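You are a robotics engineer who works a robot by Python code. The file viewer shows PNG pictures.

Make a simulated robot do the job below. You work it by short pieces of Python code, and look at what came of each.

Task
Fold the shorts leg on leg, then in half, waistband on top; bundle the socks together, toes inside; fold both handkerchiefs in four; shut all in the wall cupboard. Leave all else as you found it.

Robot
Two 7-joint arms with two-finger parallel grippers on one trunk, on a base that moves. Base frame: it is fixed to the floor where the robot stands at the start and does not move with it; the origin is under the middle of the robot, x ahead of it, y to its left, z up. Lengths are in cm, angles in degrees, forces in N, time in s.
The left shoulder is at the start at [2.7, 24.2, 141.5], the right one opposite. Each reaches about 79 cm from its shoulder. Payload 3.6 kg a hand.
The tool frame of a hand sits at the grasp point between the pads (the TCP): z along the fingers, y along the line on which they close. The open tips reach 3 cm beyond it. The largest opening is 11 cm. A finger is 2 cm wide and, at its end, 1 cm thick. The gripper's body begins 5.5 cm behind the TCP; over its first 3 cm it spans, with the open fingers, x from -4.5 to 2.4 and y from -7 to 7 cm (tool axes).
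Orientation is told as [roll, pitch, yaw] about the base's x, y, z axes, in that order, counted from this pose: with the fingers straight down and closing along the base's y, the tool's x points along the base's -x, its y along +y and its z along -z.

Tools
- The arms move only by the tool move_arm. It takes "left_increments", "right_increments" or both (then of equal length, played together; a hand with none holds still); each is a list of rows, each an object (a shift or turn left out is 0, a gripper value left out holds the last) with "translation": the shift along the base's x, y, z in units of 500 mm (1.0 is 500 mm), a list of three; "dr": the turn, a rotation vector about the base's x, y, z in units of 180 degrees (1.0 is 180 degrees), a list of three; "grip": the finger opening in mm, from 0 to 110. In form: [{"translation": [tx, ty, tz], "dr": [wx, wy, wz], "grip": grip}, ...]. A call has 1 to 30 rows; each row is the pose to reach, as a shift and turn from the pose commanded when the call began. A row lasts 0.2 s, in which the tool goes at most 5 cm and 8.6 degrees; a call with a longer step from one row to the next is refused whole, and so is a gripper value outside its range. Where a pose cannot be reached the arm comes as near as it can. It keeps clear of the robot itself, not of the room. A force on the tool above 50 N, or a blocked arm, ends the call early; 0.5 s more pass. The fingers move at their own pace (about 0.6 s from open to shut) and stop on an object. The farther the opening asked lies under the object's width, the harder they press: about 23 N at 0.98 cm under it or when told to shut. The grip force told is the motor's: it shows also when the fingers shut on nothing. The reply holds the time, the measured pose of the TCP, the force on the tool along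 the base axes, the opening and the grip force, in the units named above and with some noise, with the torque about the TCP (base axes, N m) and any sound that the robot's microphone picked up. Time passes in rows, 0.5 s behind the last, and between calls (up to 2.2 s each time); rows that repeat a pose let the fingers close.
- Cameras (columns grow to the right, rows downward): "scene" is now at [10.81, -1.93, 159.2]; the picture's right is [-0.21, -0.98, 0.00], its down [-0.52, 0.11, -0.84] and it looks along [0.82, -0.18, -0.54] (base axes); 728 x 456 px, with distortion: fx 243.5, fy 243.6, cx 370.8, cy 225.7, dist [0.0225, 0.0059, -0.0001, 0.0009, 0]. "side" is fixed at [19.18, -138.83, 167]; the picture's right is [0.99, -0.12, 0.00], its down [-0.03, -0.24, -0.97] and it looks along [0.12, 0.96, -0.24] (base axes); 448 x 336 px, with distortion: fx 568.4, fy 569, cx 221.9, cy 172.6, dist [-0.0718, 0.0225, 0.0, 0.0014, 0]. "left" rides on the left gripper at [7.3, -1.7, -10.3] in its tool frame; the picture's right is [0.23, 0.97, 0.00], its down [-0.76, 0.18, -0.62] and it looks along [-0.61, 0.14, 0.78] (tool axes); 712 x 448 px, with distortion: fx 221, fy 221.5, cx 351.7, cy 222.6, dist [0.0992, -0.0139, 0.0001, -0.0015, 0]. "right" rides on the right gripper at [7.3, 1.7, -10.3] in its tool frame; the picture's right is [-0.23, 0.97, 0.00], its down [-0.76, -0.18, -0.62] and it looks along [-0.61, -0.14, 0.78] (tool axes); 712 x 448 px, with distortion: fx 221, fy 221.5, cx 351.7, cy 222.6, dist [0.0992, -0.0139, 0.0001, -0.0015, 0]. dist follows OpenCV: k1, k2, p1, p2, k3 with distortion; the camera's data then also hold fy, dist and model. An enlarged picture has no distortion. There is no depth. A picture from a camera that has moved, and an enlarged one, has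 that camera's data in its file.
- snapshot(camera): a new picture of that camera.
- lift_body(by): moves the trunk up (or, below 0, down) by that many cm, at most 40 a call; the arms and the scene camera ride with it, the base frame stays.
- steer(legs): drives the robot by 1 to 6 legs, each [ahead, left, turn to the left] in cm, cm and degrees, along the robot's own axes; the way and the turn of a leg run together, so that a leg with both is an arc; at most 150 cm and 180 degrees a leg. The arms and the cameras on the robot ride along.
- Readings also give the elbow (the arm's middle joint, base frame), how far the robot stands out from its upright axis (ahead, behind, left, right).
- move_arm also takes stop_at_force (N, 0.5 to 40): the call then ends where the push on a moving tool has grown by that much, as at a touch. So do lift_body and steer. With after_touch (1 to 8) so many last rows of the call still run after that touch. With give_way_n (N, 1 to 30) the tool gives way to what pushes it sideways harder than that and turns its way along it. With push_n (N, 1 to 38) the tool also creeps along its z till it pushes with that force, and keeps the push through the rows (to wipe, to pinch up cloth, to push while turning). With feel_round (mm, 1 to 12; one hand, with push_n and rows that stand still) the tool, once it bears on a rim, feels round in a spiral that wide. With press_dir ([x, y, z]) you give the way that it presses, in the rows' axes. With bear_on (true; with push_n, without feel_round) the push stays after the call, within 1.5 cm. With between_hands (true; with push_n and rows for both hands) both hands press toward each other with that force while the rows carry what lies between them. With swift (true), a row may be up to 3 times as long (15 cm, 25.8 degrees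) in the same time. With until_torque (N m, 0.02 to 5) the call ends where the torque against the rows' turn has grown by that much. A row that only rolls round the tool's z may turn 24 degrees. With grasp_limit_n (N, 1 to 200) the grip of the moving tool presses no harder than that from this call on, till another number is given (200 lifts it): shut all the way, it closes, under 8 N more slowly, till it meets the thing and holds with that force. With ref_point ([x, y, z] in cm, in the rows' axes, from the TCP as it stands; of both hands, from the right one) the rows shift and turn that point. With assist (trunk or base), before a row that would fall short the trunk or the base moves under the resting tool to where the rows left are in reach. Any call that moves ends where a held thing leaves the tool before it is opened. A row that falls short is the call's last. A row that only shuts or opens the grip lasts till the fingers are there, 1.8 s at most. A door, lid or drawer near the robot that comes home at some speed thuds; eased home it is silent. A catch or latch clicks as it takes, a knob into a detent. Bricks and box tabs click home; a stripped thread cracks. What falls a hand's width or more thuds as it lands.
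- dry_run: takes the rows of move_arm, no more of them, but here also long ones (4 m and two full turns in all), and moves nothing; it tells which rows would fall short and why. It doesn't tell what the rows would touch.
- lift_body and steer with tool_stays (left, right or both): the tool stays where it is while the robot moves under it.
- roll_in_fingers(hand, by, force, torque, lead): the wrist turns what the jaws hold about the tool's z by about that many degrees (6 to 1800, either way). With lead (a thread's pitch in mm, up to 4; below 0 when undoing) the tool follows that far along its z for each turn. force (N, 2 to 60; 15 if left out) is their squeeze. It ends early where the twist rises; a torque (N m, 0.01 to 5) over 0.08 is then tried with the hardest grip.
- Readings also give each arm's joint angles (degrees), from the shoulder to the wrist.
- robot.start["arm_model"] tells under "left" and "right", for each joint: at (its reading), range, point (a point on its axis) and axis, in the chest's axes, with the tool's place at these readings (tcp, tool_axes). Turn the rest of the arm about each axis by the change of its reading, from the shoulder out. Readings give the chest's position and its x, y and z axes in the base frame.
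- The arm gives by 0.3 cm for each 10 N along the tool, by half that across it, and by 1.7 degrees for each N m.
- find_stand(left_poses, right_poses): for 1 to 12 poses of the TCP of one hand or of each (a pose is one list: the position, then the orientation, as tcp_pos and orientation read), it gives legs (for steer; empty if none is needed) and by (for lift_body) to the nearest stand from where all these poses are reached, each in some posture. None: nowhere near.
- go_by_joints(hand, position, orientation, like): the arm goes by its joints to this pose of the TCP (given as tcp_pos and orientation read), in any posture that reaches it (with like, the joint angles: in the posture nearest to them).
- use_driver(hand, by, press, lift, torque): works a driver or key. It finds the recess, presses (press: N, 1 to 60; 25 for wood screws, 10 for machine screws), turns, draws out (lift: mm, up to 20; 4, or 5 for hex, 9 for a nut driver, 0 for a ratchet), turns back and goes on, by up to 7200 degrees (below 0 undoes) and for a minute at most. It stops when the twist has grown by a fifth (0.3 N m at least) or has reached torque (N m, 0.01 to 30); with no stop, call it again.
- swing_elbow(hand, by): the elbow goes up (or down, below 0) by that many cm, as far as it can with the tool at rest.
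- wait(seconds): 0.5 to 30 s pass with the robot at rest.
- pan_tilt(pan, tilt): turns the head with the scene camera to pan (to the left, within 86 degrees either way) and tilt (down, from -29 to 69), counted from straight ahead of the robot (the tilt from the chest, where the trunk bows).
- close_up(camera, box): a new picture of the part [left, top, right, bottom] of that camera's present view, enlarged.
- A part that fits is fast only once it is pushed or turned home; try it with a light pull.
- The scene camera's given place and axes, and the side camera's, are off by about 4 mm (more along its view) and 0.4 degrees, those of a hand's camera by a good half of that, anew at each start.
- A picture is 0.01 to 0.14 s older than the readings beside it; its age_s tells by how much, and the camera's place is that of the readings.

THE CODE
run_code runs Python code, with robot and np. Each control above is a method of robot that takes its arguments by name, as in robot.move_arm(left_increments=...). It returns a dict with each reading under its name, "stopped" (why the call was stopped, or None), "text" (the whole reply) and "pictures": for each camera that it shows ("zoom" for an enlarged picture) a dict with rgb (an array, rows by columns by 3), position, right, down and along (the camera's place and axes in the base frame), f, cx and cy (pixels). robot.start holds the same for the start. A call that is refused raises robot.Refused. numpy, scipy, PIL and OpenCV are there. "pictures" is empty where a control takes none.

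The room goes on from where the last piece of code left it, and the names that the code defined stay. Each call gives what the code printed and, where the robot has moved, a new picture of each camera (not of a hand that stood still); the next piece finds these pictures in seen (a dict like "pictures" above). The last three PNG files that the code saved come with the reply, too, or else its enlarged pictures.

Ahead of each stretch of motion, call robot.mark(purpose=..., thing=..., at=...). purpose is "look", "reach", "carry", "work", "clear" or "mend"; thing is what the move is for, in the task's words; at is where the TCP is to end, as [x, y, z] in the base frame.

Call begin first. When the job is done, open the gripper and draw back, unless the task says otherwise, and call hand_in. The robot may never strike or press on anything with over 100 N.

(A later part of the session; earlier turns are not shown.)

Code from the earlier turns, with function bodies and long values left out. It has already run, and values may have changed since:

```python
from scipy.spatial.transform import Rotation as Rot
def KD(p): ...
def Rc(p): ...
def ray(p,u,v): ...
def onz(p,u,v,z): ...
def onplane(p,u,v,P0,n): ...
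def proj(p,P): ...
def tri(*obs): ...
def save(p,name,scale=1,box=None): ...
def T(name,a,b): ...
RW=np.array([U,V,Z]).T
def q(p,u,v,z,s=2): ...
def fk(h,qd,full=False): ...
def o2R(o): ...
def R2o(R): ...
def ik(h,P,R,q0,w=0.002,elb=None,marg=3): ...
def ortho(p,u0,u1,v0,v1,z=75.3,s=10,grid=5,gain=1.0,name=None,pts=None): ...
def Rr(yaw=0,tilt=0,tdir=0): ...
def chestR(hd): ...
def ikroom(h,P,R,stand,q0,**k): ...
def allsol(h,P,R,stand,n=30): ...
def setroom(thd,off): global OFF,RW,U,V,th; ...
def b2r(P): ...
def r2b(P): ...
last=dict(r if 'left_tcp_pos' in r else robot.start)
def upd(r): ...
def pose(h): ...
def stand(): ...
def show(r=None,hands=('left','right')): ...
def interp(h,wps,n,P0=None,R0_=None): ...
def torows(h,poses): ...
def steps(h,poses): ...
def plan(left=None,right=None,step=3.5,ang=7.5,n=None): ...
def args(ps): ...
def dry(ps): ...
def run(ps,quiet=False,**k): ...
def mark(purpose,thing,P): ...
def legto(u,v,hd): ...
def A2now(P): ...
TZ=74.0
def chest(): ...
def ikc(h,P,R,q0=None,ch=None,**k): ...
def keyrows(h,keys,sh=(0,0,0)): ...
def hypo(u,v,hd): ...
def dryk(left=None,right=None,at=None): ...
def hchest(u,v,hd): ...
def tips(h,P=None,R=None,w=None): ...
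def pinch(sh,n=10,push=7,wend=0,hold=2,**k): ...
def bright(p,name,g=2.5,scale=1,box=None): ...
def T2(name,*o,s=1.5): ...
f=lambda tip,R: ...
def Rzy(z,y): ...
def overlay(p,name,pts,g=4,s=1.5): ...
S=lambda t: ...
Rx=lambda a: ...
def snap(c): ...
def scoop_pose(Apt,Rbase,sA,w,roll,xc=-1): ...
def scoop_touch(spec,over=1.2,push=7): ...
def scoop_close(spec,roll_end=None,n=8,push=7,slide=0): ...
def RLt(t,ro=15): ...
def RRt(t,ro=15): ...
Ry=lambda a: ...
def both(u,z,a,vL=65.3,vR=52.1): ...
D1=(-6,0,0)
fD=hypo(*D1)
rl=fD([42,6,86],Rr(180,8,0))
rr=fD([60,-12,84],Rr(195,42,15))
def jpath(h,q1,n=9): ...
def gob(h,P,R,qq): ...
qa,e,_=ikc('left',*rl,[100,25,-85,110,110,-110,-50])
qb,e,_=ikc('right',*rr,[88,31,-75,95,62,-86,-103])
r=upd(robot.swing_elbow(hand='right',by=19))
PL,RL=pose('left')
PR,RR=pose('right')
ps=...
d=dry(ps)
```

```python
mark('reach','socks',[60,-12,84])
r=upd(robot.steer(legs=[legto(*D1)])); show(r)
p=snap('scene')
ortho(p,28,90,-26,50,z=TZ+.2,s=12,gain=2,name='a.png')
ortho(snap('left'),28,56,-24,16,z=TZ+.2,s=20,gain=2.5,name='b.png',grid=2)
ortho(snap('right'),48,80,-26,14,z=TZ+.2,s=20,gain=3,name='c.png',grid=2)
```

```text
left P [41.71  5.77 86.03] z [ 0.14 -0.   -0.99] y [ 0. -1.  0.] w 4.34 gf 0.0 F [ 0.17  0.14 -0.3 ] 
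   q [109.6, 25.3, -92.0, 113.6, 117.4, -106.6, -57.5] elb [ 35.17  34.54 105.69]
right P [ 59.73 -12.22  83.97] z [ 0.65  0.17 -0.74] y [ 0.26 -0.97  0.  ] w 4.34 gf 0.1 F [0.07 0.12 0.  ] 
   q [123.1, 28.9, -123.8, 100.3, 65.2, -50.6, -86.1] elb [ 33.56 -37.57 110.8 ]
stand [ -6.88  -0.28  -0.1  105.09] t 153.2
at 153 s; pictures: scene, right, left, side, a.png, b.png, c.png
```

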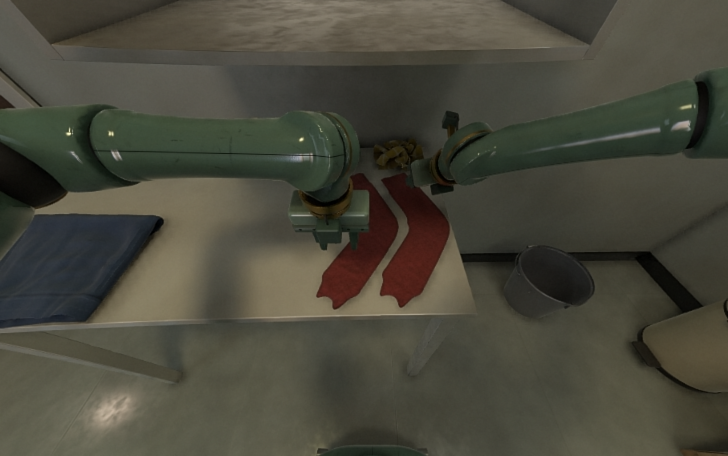

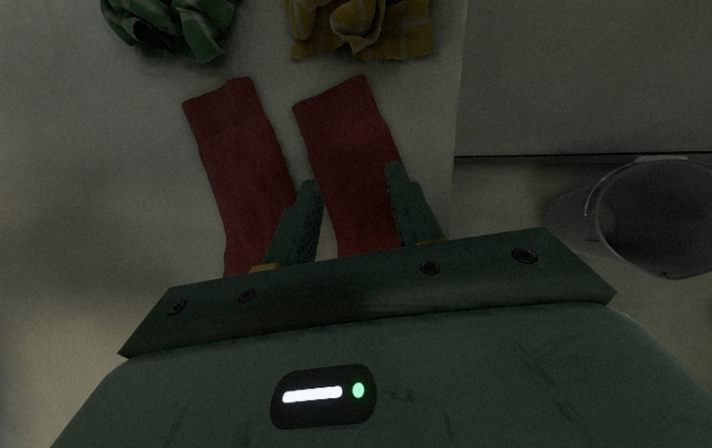

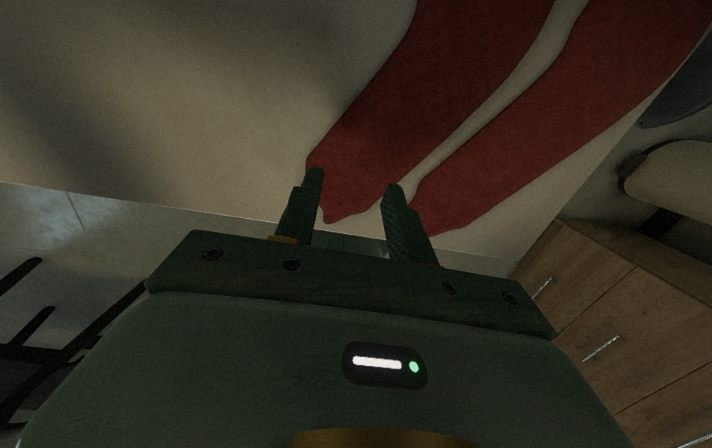

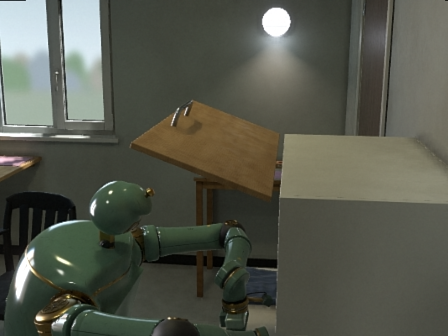

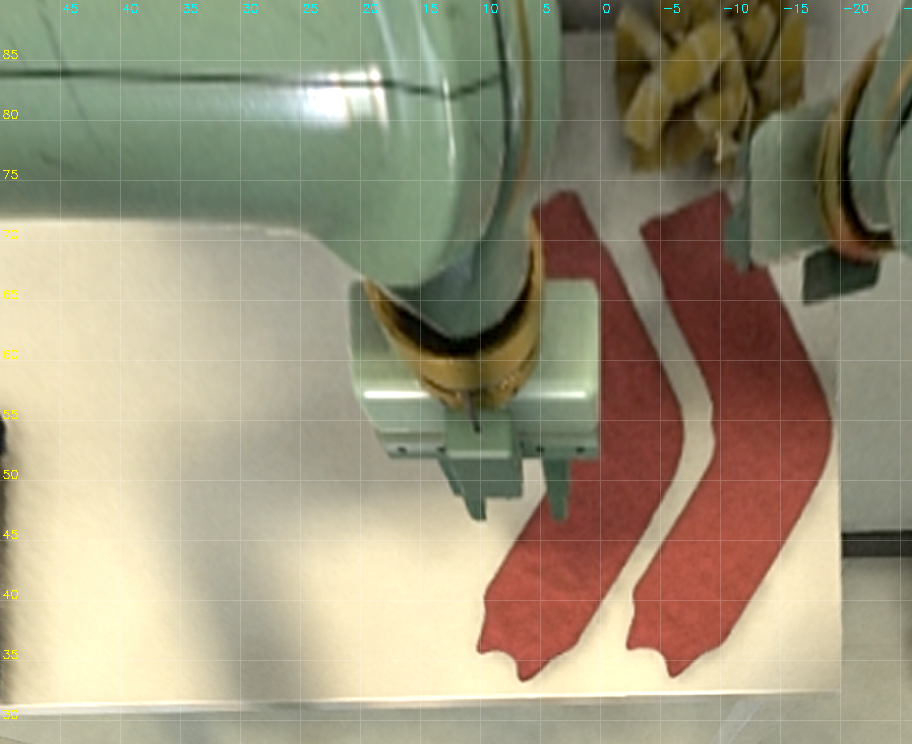

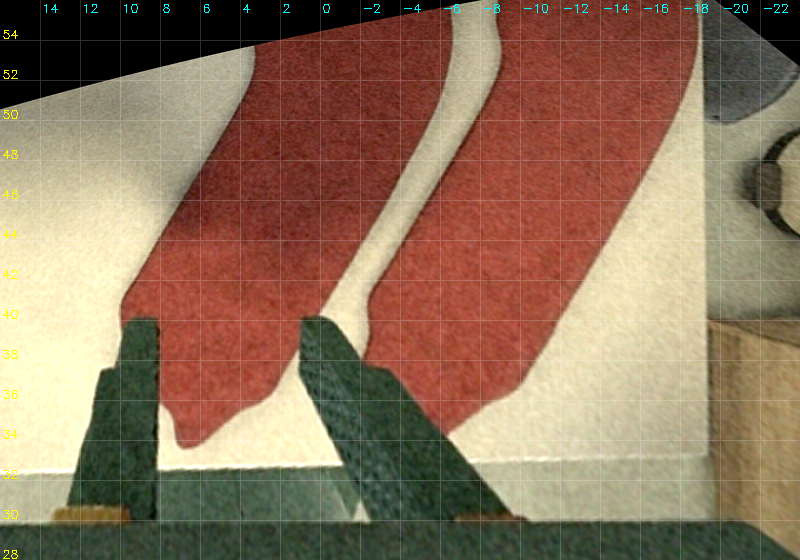

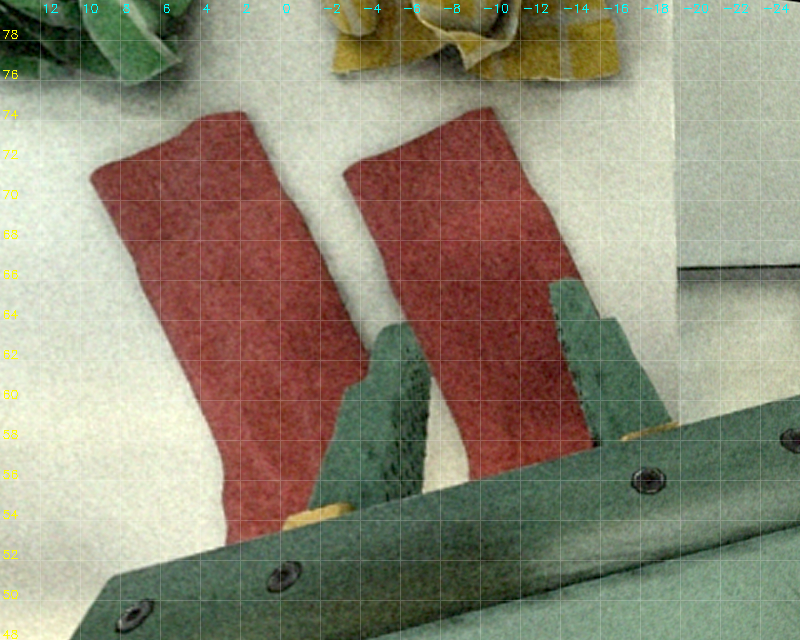

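```python
spec={'left':([38.7,-5.3,74.5],Rr(180,8,0),+1,3.8,4,-1),'right':([70.8,-6.7,74.1],Rr(206,40,26),+1,3.7,4,-1)}
W={}
for h,s in spec.items():
    P,R=scoop_pose(*s); print(h,P,R[:,2],np.array(tips(h,P,R,s[3]))[[0,1,4,5]]); W[h]=[(1,P+[0,0,1.2],R)]
d=dry(plan(**W))
if 'every row' in d['text']:
    mark('reach','socks',scoop_pose(*spec['right'])[0])
    scoop_touch(spec,push=6)
    zr=robot.close_up(camera='right', box=[200,90,500,260])['pictures']['zoom']; bright(zr,'a.png',4,1.2)
    zl=robot.close_up(camera='left', box=[200,90,500,260])['pictures']['zoom']; bright(zl,'b.png',4,1.2)
```

```text
left [39.27 -3.19 77.47] [ 0.14 -0.07 -0.99] [[38.7  -5.3  74.5 ]
 [38.7  -6.3  74.57]
 [38.7  -1.51 74.23]
 [38.7  -0.51 74.17]]
right [68.86 -5.37 76.9 ] [ 0.6   0.23 -0.76] [[70.8  -6.7  74.1 ]
 [71.24 -7.6  74.17]
 [69.18 -3.38 73.84]
 [68.74 -2.49 73.77]]
DRY 5 every row is in reach
  > left joints allow a turn about the tool's z of: [120.0, -230.0]
  > right joints allow a turn about the tool's z of: [310.0, -40.0]
left P [39.31 -3.11 77.45] z [ 0.14 -0.07 -0.99] y [-0.   -1.    0.07] w 3.74 gf 0.0 F [1.53 0.06 4.6 ] 
   q [97.7, 11.1, -95.7, 105.5, 100.9, -99.0, -53.5] elb [36.39 26.92 99.08]
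right P [68.85 -5.38 76.47] z [ 0.61  0.24 -0.76] y [ 0.44 -0.9   0.07] w 3.74 gf 0.4 F [-0.24  0.56  5.8 ] 
   q [107.2, 8.2, -122.1, 58.0, 84.3, -34.0, -129.2] elb [ 36.97 -26.54 103.1 ]
stand [ -6.88  -0.28  -0.1  105.14] t 156.7
at 157 s; pictures: scene, right, left, side, a.png, b.png
```

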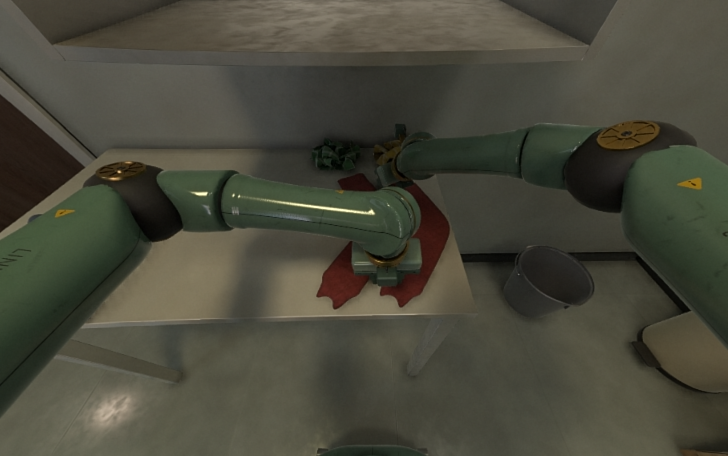

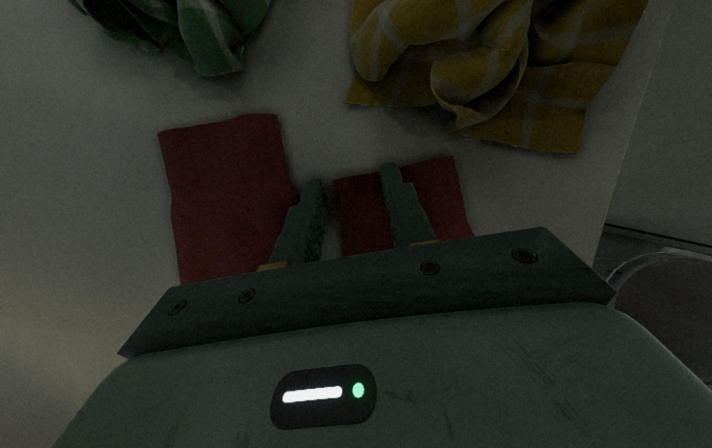

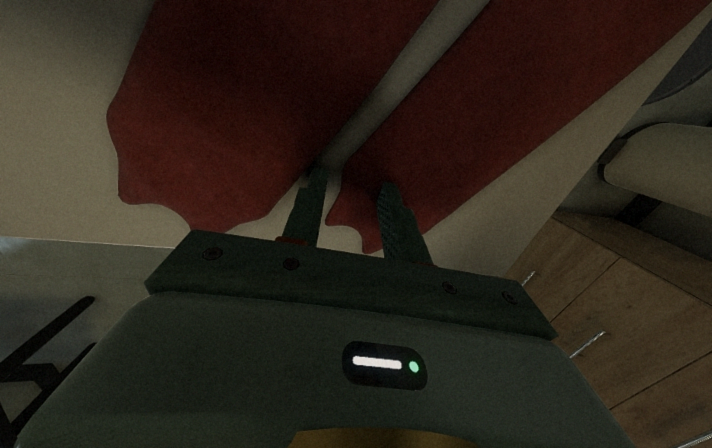

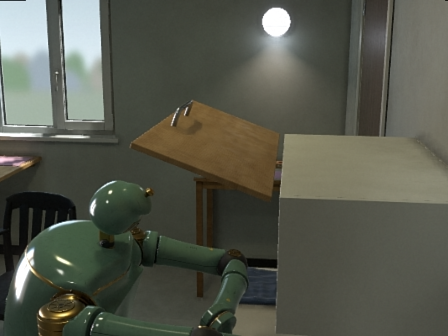

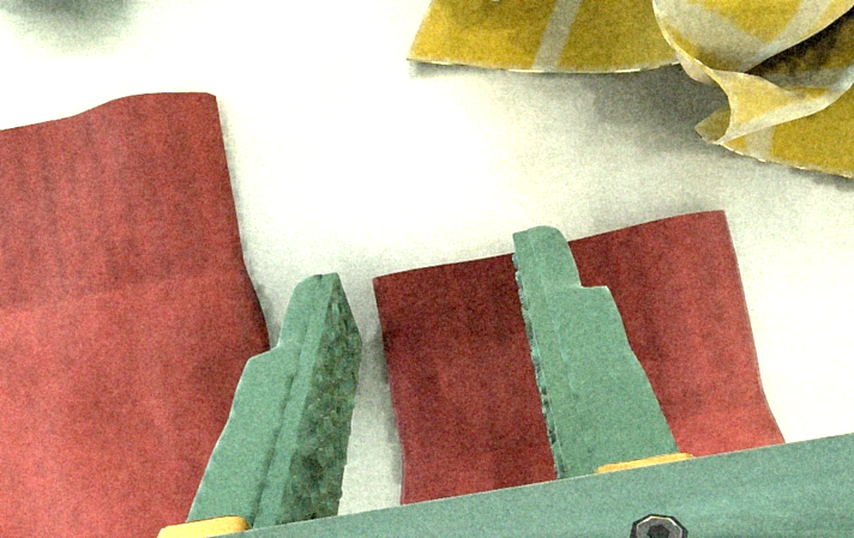

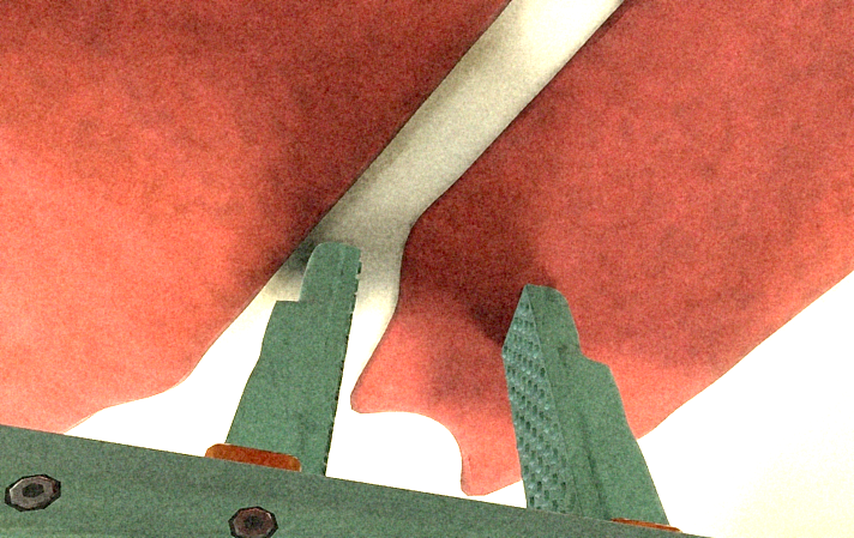

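```python
mark('work','socks',[69.5,-6.7,76.6])
r=scoop_close(spec,roll_end=9,n=7,push=6)
PL,RL=pose('left');PR,RR=pose('right')
if last['left_width']>.1 and last['right_width']>.1:
    ps=plan(left=[(.4,PL+[0,2,6],RL),(1,PL+[0,8,8],RL)],right=[(.4,PR+[0,2,6],RR),(1,PR+[0,8,7.5],RR)],step=2)
    d=dry(ps)
    if 'every row' in d['text']:
        mark('carry','socks',PR+[0,8,7.5]); run(ps)
```

```text
> left joints allow a turn about the tool's z of: [110.0, -230.0]
  > right joints allow a turn about the tool's z of: [310.0, -40.0]
left P [39.18 -4.44 77.42] z [ 0.14 -0.16 -0.98] y [ 0.   -0.99  0.16] w 0.24 gf 17.3 F [-0.22  3.03  4.4 ] 
   q [95.0, 12.0, -93.4, 106.2, 96.6, -94.9, -55.0] elb [36.04 27.46 97.81]
right P [69.41 -6.51 76.46] z [ 0.63  0.17 -0.76] y [ 0.43 -0.89  0.16] w 0.32 gf 22.7 F [-0.32  2.19  6.2 ] 
   q [107.6, 7.4, -123.6, 57.1, 81.8, -36.6, -128.0] elb [ 36.97 -26.13 103.22]
stand [ -6.88  -0.28  -0.1  105.13] t 158.8
DRY 9 every row is in reach
  > left joints allow a turn about the tool's z of: [120.0, -240.0]
  > right joints allow a turn about the tool's z of: [310.0, -40.0]
left P [39.23  3.47 85.26] z [ 0.14 -0.16 -0.98] y [-0.   -0.99  0.16] w 0.24 gf 17.0 F [ 0.24 -0.15  0.1 ] 
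   q [104.8, 27.2, -88.8, 119.7, 109.9, -98.8, -56.2] elb [ 34.74  35.45 103.39]
right P [69.43  1.44 83.65] z [ 0.63  0.17 -0.76] y [ 0.43 -0.89  0.16] w 0.28 gf 22.8 F [-0.31  0.44 -0.3 ] 
   q [112.3, -2.8, -118.3, 49.9, 93.6, -48.0, -130.2] elb [ 36.84 -20.41 105.91]
stand [ -6.88  -0.28  -0.1  105.08] t 161.1
at 161 s; pictures: scene, right, left, side
```

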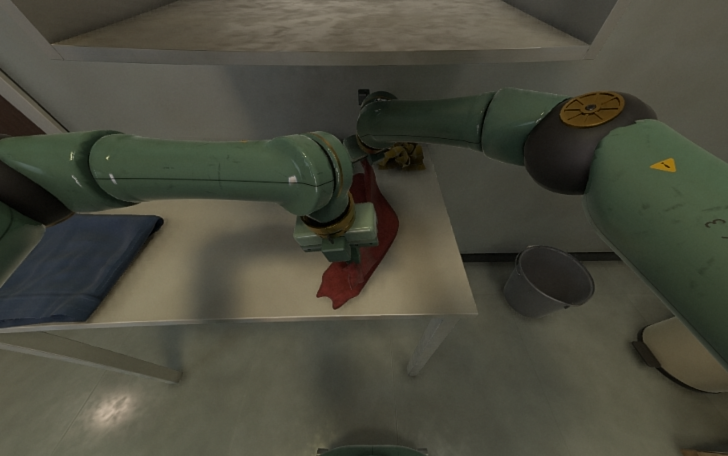

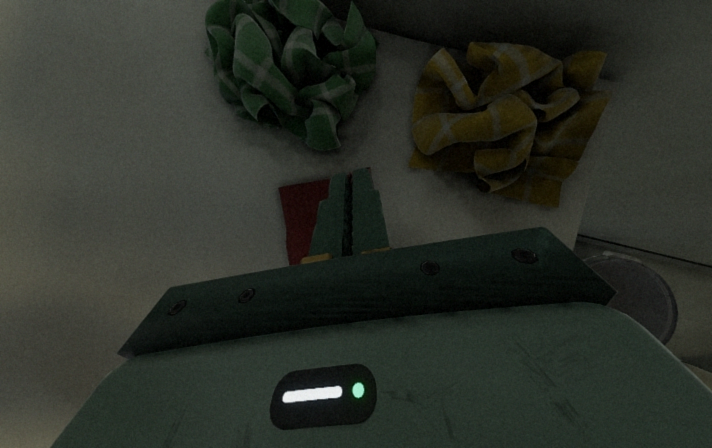

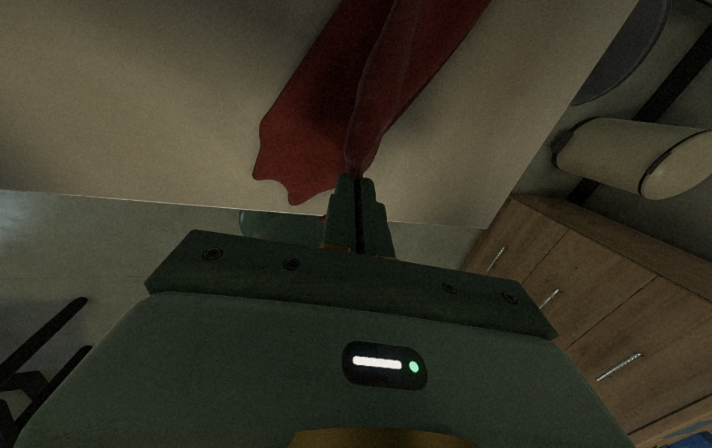

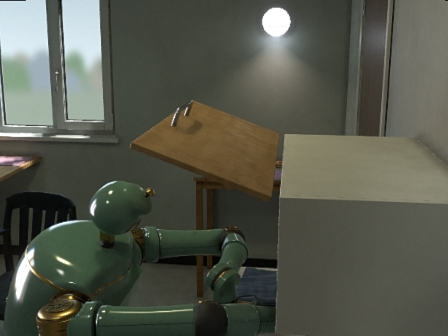

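```python
PL,RL=pose('left');PR,RR=pose('right')
mark('carry','socks',PR+[-.2,4.8,-6.4])
ps=plan(left=[(.4,PL+[0,1.2,-3],RL),(1,PL+[-.2,4.9,-6.9],Rx(-8)@RL)],right=[(.4,PR+[0,1.2,-2.6],RR),(1,PR+[-.2,4.9,-6.3],Rx(-8)@RR)],step=1.5)
d=dry(ps)
if 'every row' in d['text']:
    run(ps)
    z=robot.close_up(camera='scene', box=[290,140,450,330])['pictures']['zoom']; bright(z,'c.png',2.8,1.5)
    ortho(snap('left'),28,56,-14,20,z=TZ+.5,s=20,gain=2.5,name='b.png',grid=2)
    ortho(snap('right'),56,80,-10,18,z=TZ+.3,s=20,gain=3,name='a.png',grid=2)
```

```text
DRY 7 right hand would fall short: row 7 (row 7: joint 2 at its end (1 is at the shoulder); short by 0.6 cm and 1.0 degrees; the last pose is in reach with the trunk moved by -10.0 cm; with assist the robot looks for a place from which the rows are in reach)
at 161 s; pictures: scene, side
```

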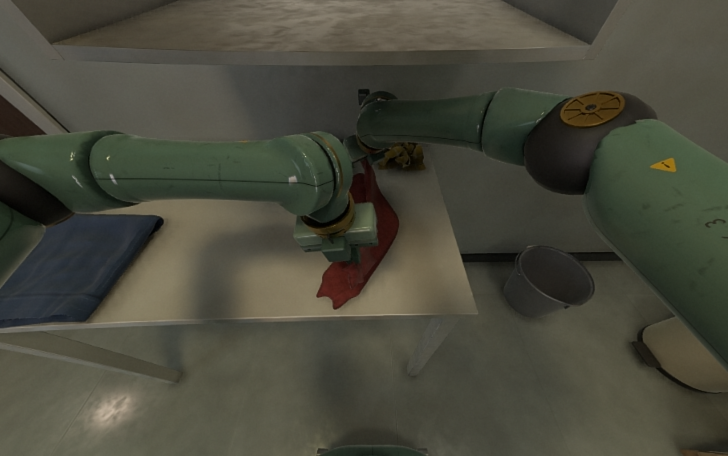

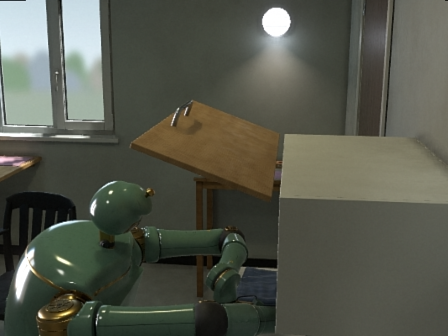

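```python
ps=plan(left=[(.4,PL+[0,1.2,-3],RL),(1,PL+[-.2,4.9,-6.9],Rx(-8)@RL)],right=[(.4,PR+[0,1.2,-2.6],RR),(1,PR+[-.3,4.7,-6.3],Ry(3)@RR)],step=1.5)
d=dry(ps)
if 'every row' in d['text']:
    run(ps)
    z=robot.close_up(camera='scene', box=[290,140,450,330])['pictures']['zoom']; bright(z,'c.png',2.8,1.5)
    ortho(snap('left'),28,56,-14,20,z=TZ+.5,s=20,gain=2.5,name='b.png',grid=2)
    ortho(snap('right'),56,80,-10,18,z=TZ+.3,s=20,gain=3,name='a.png',grid=2)
```

```text
DRY 7 every row is in reach
  > left joints allow a turn about the tool's z of: [100.0, -240.0]
  > right joints allow a turn about the tool's z of: [300.0, -40.0]
left P [39.06  8.47 78.26] z [ 0.14 -0.29 -0.95] y [-0.   -0.96  0.3 ] w 0.24 gf 16.7 F [ 0.1   0.02 -0.1 ] 
   q [89.1, 41.5, -86.7, 124.7, 92.6, -86.1, -70.2] elb [29.78 42.3  96.8 ]
right P [69.13  6.13 77.34] z [ 0.67  0.17 -0.73] y [ 0.42 -0.89  0.18] w 0.32 gf 22.8 F [-0.07  0.29  0.2 ] 
   q [101.4, -13.9, -119.9, 33.5, 86.1, -42.5, -130.3] elb [ 35.13 -14.65 100.1 ]
stand [ -6.88  -0.28  -0.1  105.08] t 163.4
at 163 s; pictures: scene, right, left, side, c.png, b.png, a.png
```

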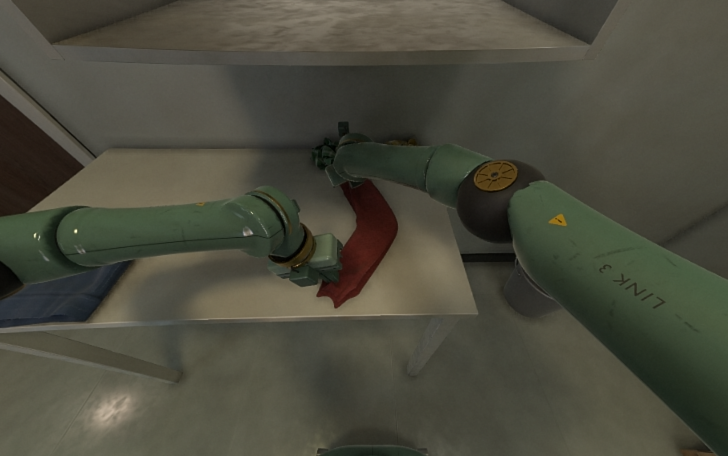

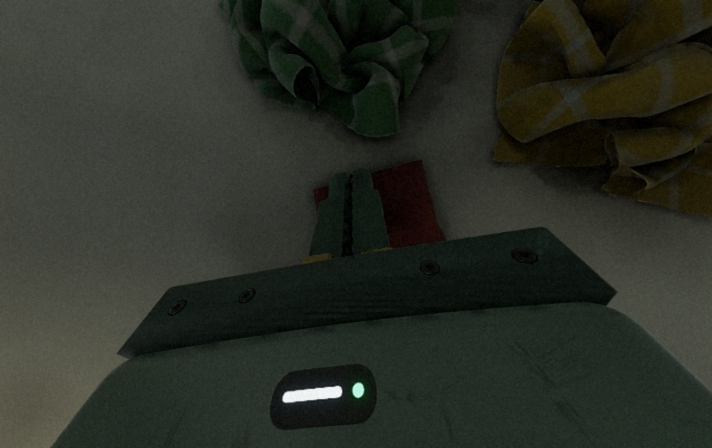

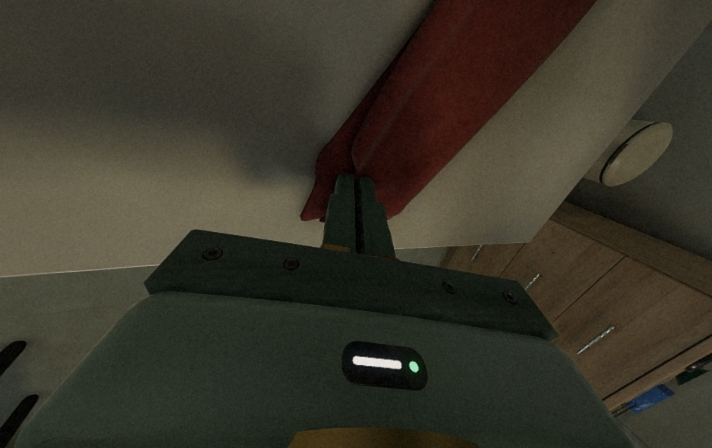

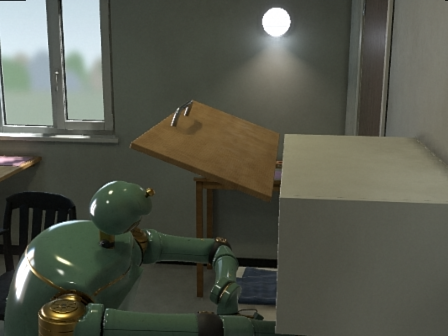

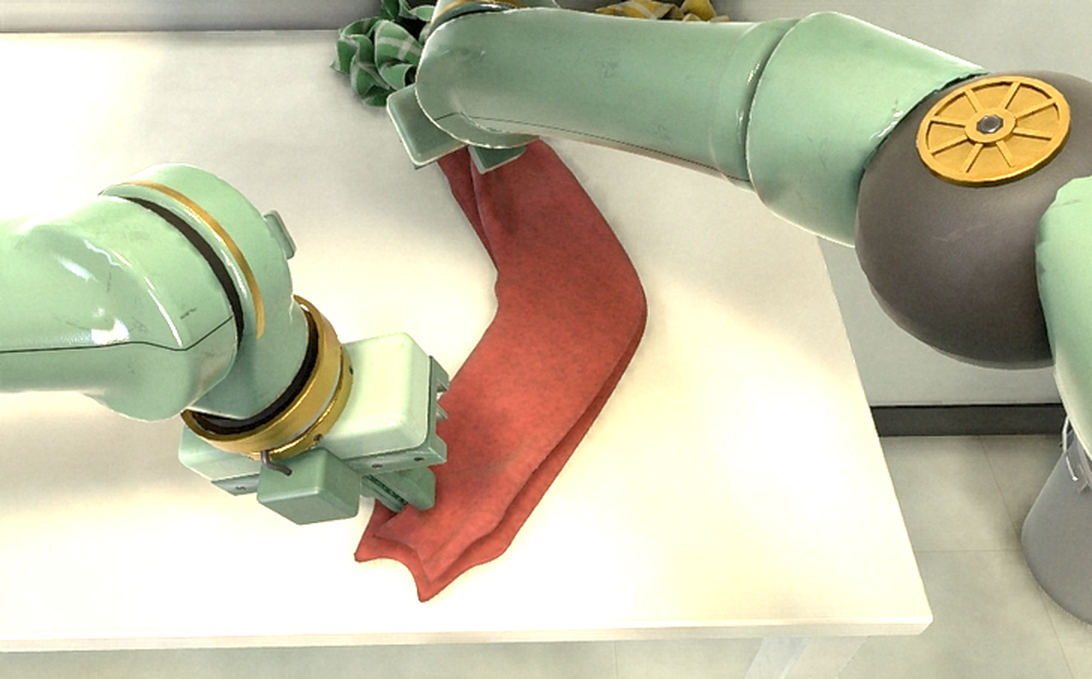

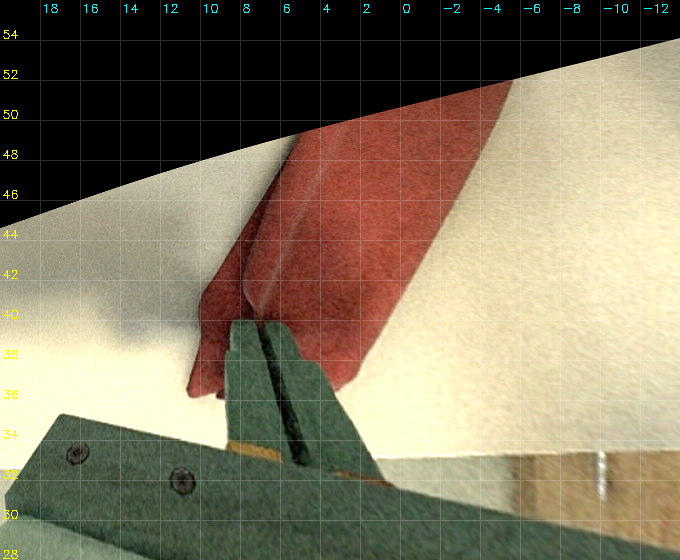

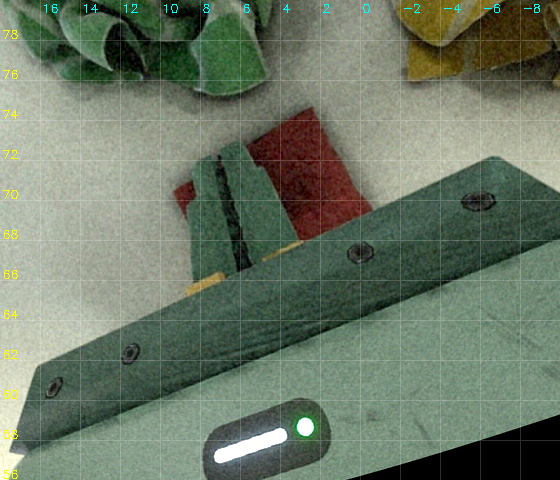

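```python
PL,RL=pose('left');PR,RR=pose('right')
av=np.array([np.cos(np.radians(-31)),np.sin(np.radians(-31)),0]); toe0=np.array([35.2,8.3,0])
Rt=Rr(239)
sp=(toe0+4.8*av+[0,0,74.7],Rt,+1,6.0,6,0)
Pt,Rt2=scoop_pose(*sp); print(Pt,Rt2[:,2])
ps=plan(left=[(.2,PL+[0,1.0,0],RL,28),(.5,PL+[-.5,2.5,5],Rr(195,10,-90),45),(1,Pt+[0,0,4.5],Rt2,60)],
        right=[(.2,PR+[-.6,.8,0],RR,26),(.45,PR+[-3,0,4.5],RR,35),(1,[61,-11,84],Rr(190,42,10),45)],n=13)
d=dry(ps)
if 'every row' in d['text']:
    mark('reach','socks',Pt+[0,0,4.5]); run(ps)
    ortho(snap('left'),28,50,-6,18,z=TZ+.4,s=28,gain=2.5,name='b.png',grid=2,pts=tips('left',Pt,Rt2,6))
    ortho(snap('right'),48,80,-16,18,z=TZ+.3,s=20,gain=3,name='a.png',grid=2)
```

```text
[36.49  7.53 77.37] [ 0.09 -0.05 -0.99]
DRY 13 every row is in reach
  > left joints allow a turn about the tool's z of: [200.0, -180.0]
  > right joints allow a turn about the tool's z of: [270.0, -100.0]
left P [36.5   7.51 81.9 ] z [ 0.09 -0.06 -0.99] y [ 0.85 -0.51  0.1 ] w 5.84 gf 0.0 F [ 0.12  0.34 -0.1 ] 
   q [109.3, 30.4, -99.6, 125.0, 109.6, -94.9, 3.3] elb [ 34.03  37.15 105.08]
right P [ 61.09 -11.    83.98] z [ 0.66  0.12 -0.75] y [ 0.17 -0.98  0.  ] w 4.38 gf 0.0 F [ 0.49  0.12 -0.1 ] 
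   q [122.6, 24.5, -123.3, 95.5, 69.1, -53.9, -82.6] elb [ 34.54 -35.27 110.79]
stand [ -6.88  -0.28   0.   105.08] t 166.5
at 166 s; pictures: scene, right, left, side, b.png, a.png
```

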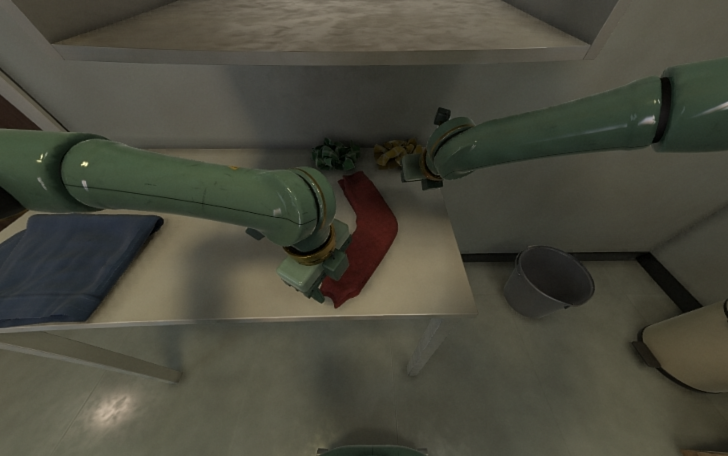

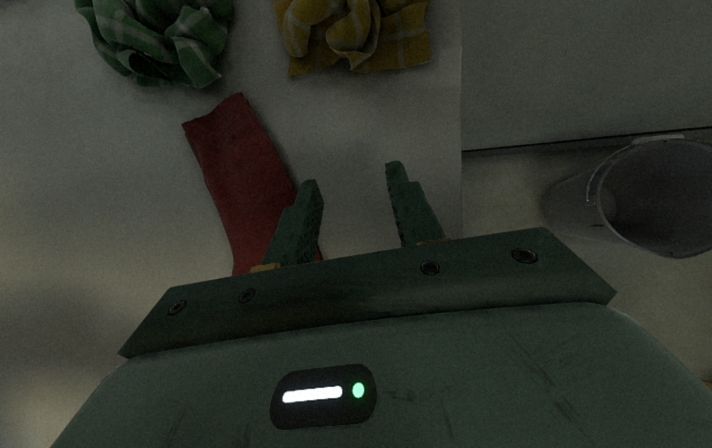

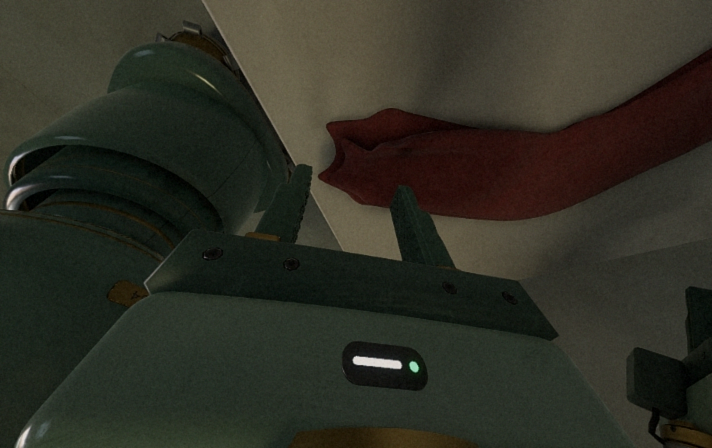

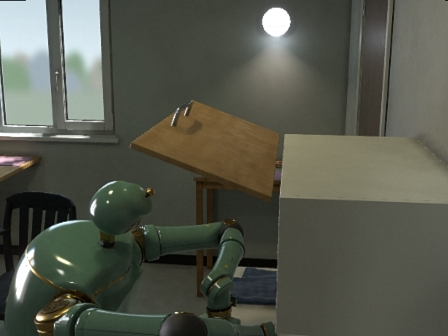

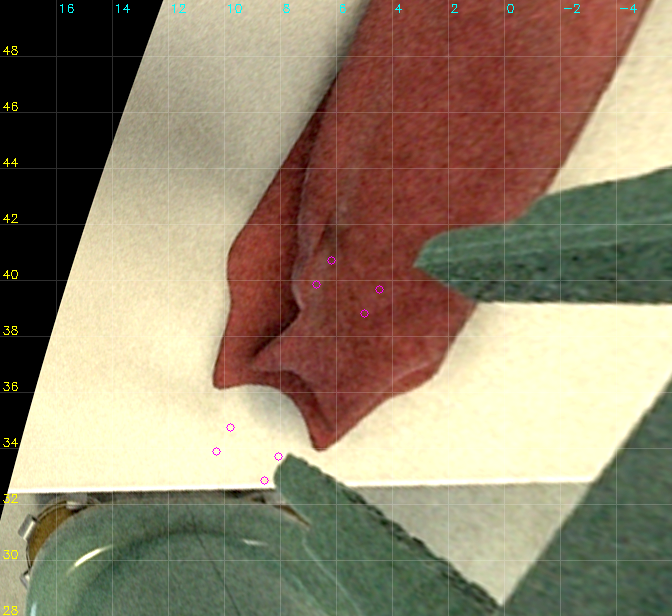

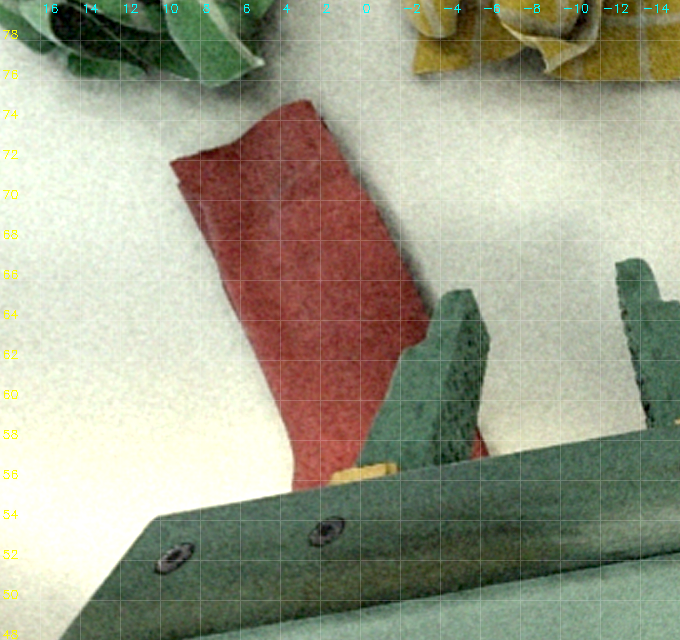

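```python
spec={'left':(toe0+5.0*av+[-.2,-.3,74.8],Rt,+1,5.8,6,0)}
mark('reach','socks',scoop_pose(*spec['left'])[0])
scoop_touch(spec,push=6)
mark('work','socks',toe0+5*av+[0,0,77.5])
r=scoop_close(spec,roll_end=10,n=8,push=6)
zl=robot.close_up(camera='left', box=[250,90,500,250])['pictures']['zoom']; bright(zl,'b.png',4,1.4)
```

```text
> left joints allow a turn about the tool's z of: [180.0, -170.0]
left P [36.56  7.07 77.53] z [ 0.09 -0.05 -0.99] y [ 0.85 -0.52  0.1 ] w 5.84 gf 0.1 F [-0.9  0.3  6.6] 
   q [103.1, 29.1, -102.0, 122.3, 101.8, -92.7, 1.8] elb [ 34.27  36.47 101.9 ]
stand [ -6.88  -0.28  -0.1  105.1 ] t 169.3
  > left joints allow a turn about the tool's z of: [170.0, -170.0]
left P [38.62  5.76 77.44] z [ 0.16 -0.1  -0.98] y [ 0.84 -0.51  0.18] w 0.7 gf 5.3 F [-0.54  1.82  5.  ] 
   q [101.6, 28.2, -100.7, 120.1, 96.4, -90.9, 1.0] elb [ 34.39  36.   101.2 ]
stand [ -6.88  -0.28  -0.1  105.09] t 171.5
at 172 s; pictures: scene, left, side, b.png
```

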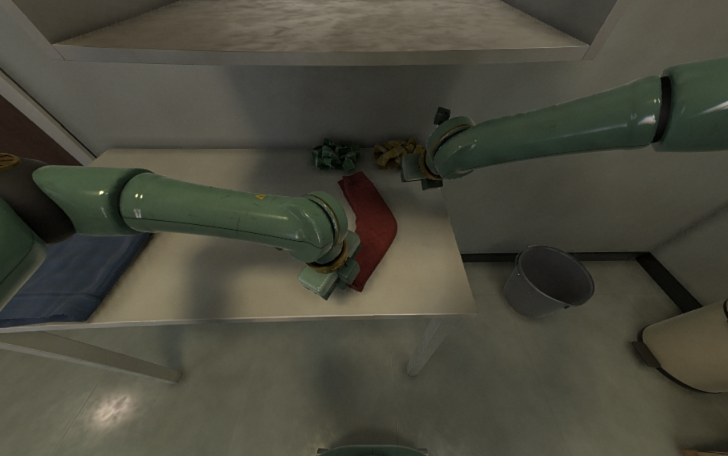

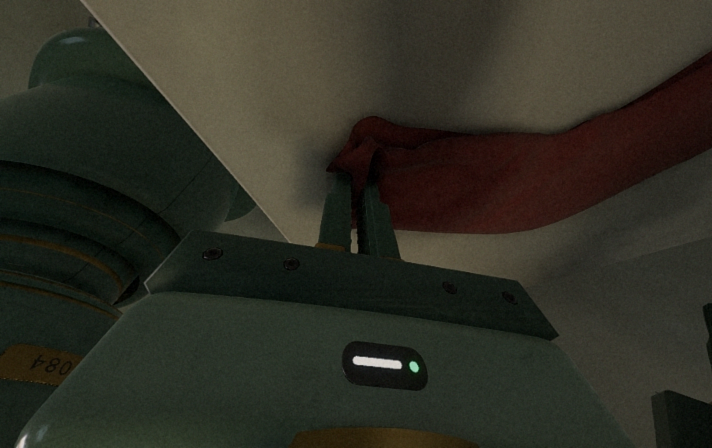

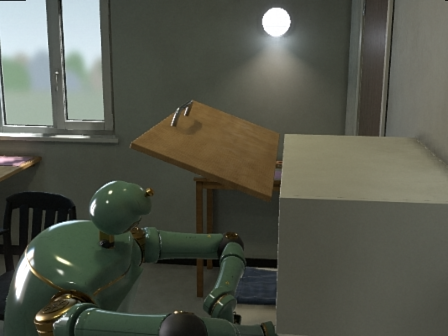

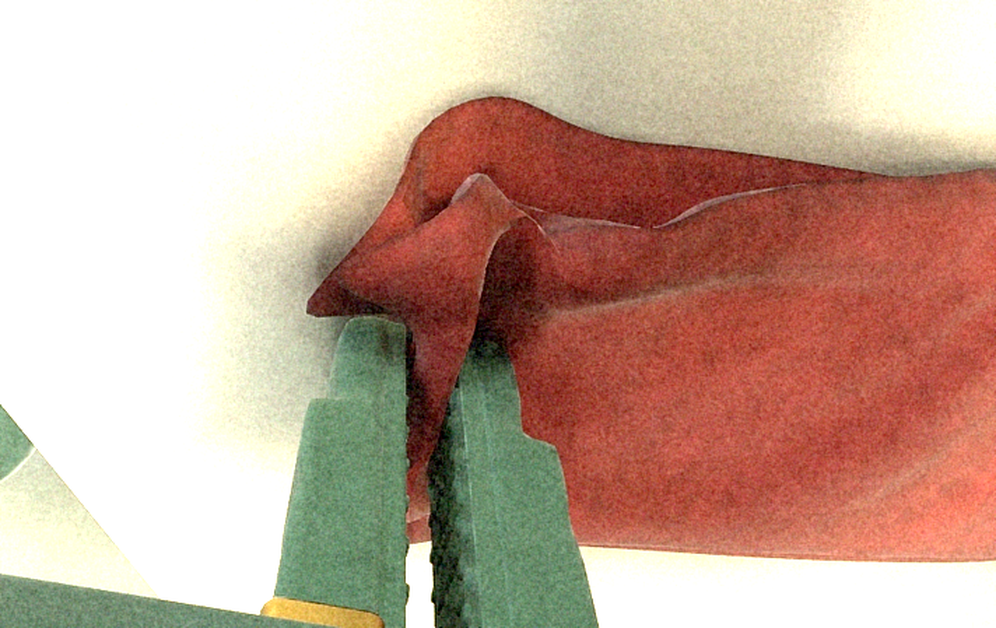

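```python
def Rax(d,ang):
    """turn that leans the fingers toward horizontal direction d by ang"""
    ax=np.cross([0,0,-1.],d); ax/=np.linalg.norm(ax); return Rot.from_rotvec(ax*np.radians(ang)).as_matrix()
PL,RL=pose('left'); t0=PL+3*RL[:,2]; print(t0)
K=[(.3,)+f(t0+1.5*av+[0,0,3.8],Rax(av,-10)@Rt)+(0,),(.65,)+f(t0+6*av+[0,0,5.5],Rax(av,-25)@Rt)+(0,),(1,)+f(t0+11.3*av+[0,0,2.8],Rax(av,-36)@Rt)+(0,)]
qq=np.array(last['left_joint angles'])
for k in K:
    qq,e,pts=ikc('left',k[1],k[2],qq);print(np.round(k[1]),qq.round(),round(e,1),'elb',pts[3].round(),'wr',pts[5].round())
ps=plan(left=K,step=1.8,ang=5)
d=dry(ps)
```

```text
[39.08  5.48 74.49]
[41.  4. 81.] [ 109.   17. -100.   99.  131. -105.   -8.] 0.0 elb [ 36.  30. 105.] wr [ 44.   3. 100.]
[45.  2. 83.] [ 109.    1. -103.   66.  154. -125.  -14.] 0.0 elb [ 37.  22. 105.] wr [ 52.  -2. 100.]
[50. -1. 80.] [  98.  -20.  -90.   19.  157. -156.  -14.] 2.5 elb [ 34.  10. 100.] wr [58. -5. 96.]
DRY 15 left hand would fall short: row 12, 13, 14, 15 (row 12: the arm would meet the other arm; short by 0.9 cm and 2.0 degrees; the last pose is in reach with the trunk moved by -10.0 cm; with assist the robot looks for a place from which the rows are in reach)
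at 172 s; pictures: scene, side
```

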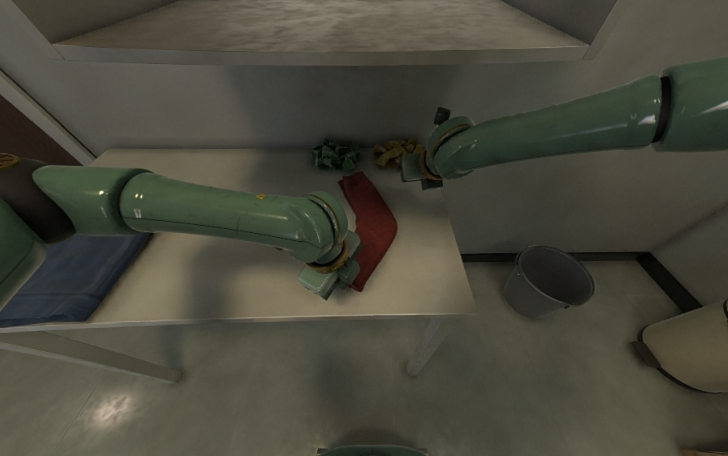

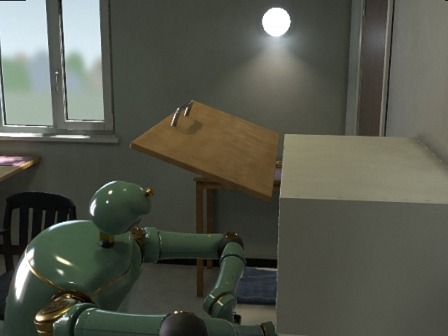

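```python
mark('work','socks',K[-1][1])
ps=plan(right=[(1,[50,-27,84],Rr(180,25,0))],left=[(1,)+f(t0+.5*av+[0,0,2],Rt)+(0,)])
d=dry(ps)
if 'every row' in d['text']:
    run(ps)
    r=upd(robot.steer(legs=[legto(1.5,-2,0)],tool_stays='both')); show(r)
    K=[(.25,)+f(t0+2.3*av+[0,0,4],Rax(av,-12)@Rt)+(0,),(.6,)+f(t0+6*av+[0,0,4.8],Rax(av,-25)@Rt)+(0,),(1,)+f(t0+11.3*av+[0,0,2.8],Rax(av,-32)@Rt)+(0,)]
    qq=np.array(last['left_joint angles'])
    for k in K:
        qq,e,pts=ikc('left',k[1],k[2],qq);print(np.round(k[1]),qq.round(),round(e,1),'elb',pts[3].round(),'wr',pts[5].round())
    ps=plan(left=K,step=1.8,ang=5)
    d=dry(ps)
```

```text
DRY 7 every row is in reach
  > left joints allow a turn about the tool's z of: [180.0, -210.0]
  > right joints allow a turn about the tool's z of: [260.0, -80.0]
left P [39.54  5.23 79.26] z [-0.    0.01 -1.  ] y [ 0.86 -0.52 -0.  ] w 0.66 gf 4.5 F [-0.29  0.34 -0.2 ] 
   q [106.3, 22.9, -100.8, 110.4, 114.5, -96.1, -4.0] elb [ 35.57  33.28 103.6 ]
right P [ 50.02 -26.96  83.97] z [ 0.42  0.   -0.91] y [-0. -1. -0.] w 4.38 gf 0.2 F [-0.05  0.19 -0.4 ] 
   q [129.6, 54.4, -124.5, 117.0, 89.0, -68.8, -92.3] elb [ 25.   -48.47 110.8 ]
stand [ -6.88  -0.28   0.   105.16] t 173.4
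left P [39.53  5.3  79.22] z [-0.01  0.   -1.  ] y [ 0.86 -0.51 -0.01] w 0.66 gf 4.1 F [ 0.    0.41 -0.4 ] 
   q [108.0, 25.9, -104.3, 128.8, 110.5, -94.3, 10.8] elb [ 43.28  33.32 104.31]
right P [ 50.06 -26.92  83.96] z [ 0.43  0.   -0.9 ] y [ 0. -1. -0.] w 4.38 gf 0.0 F [ 0.15  0.65 -0.6 ] 
   q [132.2, 60.3, -126.3, 136.0, 83.8, -77.3, -76.1] elb [ 30.83 -52.1  110.5 ]
stand [  1.97  -1.66   0.1  105.14] t 176.0
[42.  4. 81.] [ 111.   20. -103.  115.  130. -101.    3.] 0.0 elb [ 44.  30. 106.] wr [ 45.   2. 100.]
[45.  2. 82.] [ 111.   10. -105.   93.  149. -113.   -5.] 0.0 elb [ 45.  25. 106.] wr [52. -2. 99.]
[50. -1. 80.] [ 107.   -3. -108.   65.  159. -125.  -11.] 0.0 elb [ 45.  18. 104.] wr [59. -6. 96.]
DRY 9 every row is in reach
at 176 s; pictures: scene, right, left, side
```

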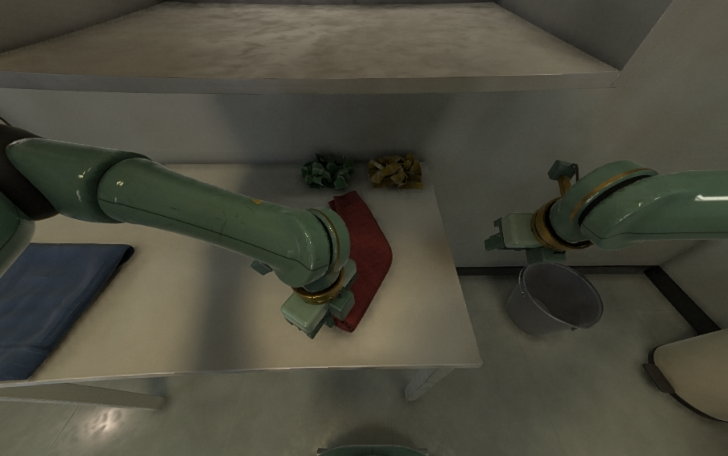

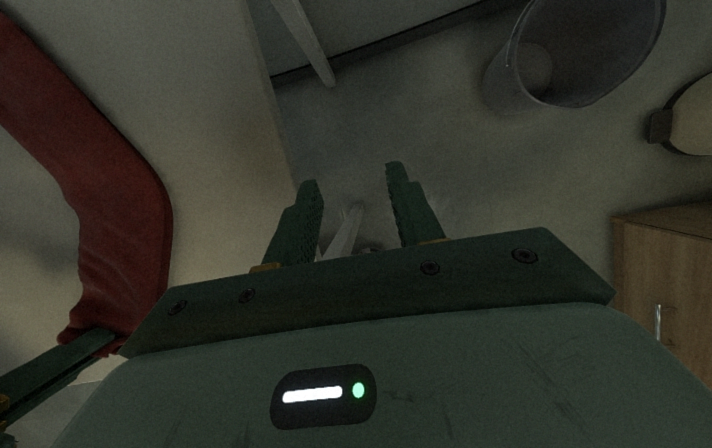

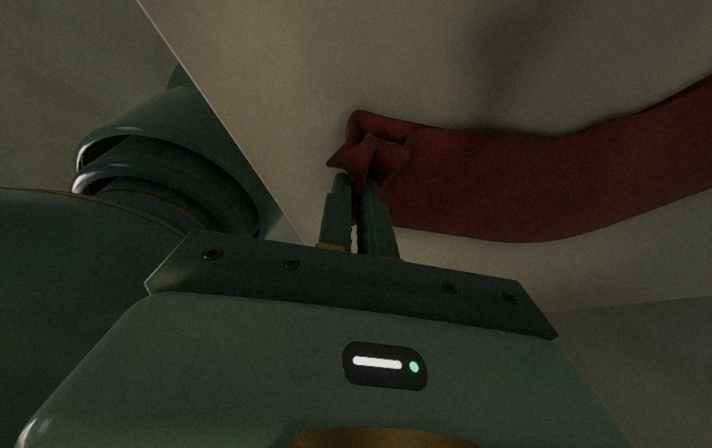

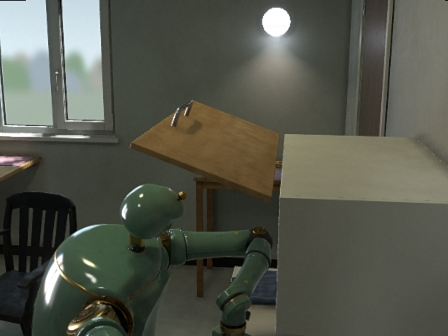

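```python
K=[(.25,)+f(t0+2.3*av+[0,0,4],Rax(av,-10)@Rt)+(0,),(.6,)+f(t0+6*av+[0,0,4.6],Rax(av,-20)@Rt)+(0,),(1,)+f(t0+11.5*av+[0,0,2.8],Rax(av,-28)@Rt)+(0,)]
ps=plan(left=K,step=1.6,ang=5)
run(ps)
zr=robot.close_up(camera='right', box=[0,100,240,400])['pictures']['zoom']; bright(zr,'a.png',4,1.6)
zl=robot.close_up(camera='left', box=[220,60,540,260])['pictures']['zoom']; bright(zl,'b.png',4,1.4)
z=robot.close_up(camera='scene', box=[290,180,450,350])['pictures']['zoom']; bright(z,'c.png',2.8,1.5)
```

```text
> left joints allow a turn about the tool's z of: [190.0, -200.0]
left P [50.12 -1.17 79.91] z [-0.4   0.24 -0.88] y [ 0.76 -0.46 -0.47] w 0.63 gf 4.3 F [-0.46  0.2  -0.4 ] 
   q [108.2, -0.3, -107.4, 70.4, 154.4, -118.6, -13.2] elb [ 45.23  19.29 104.3 ]
stand [  1.97  -1.66   0.1  105.14] t 178.7
at 179 s; pictures: scene, left, side, a.png, b.png, c.png
```

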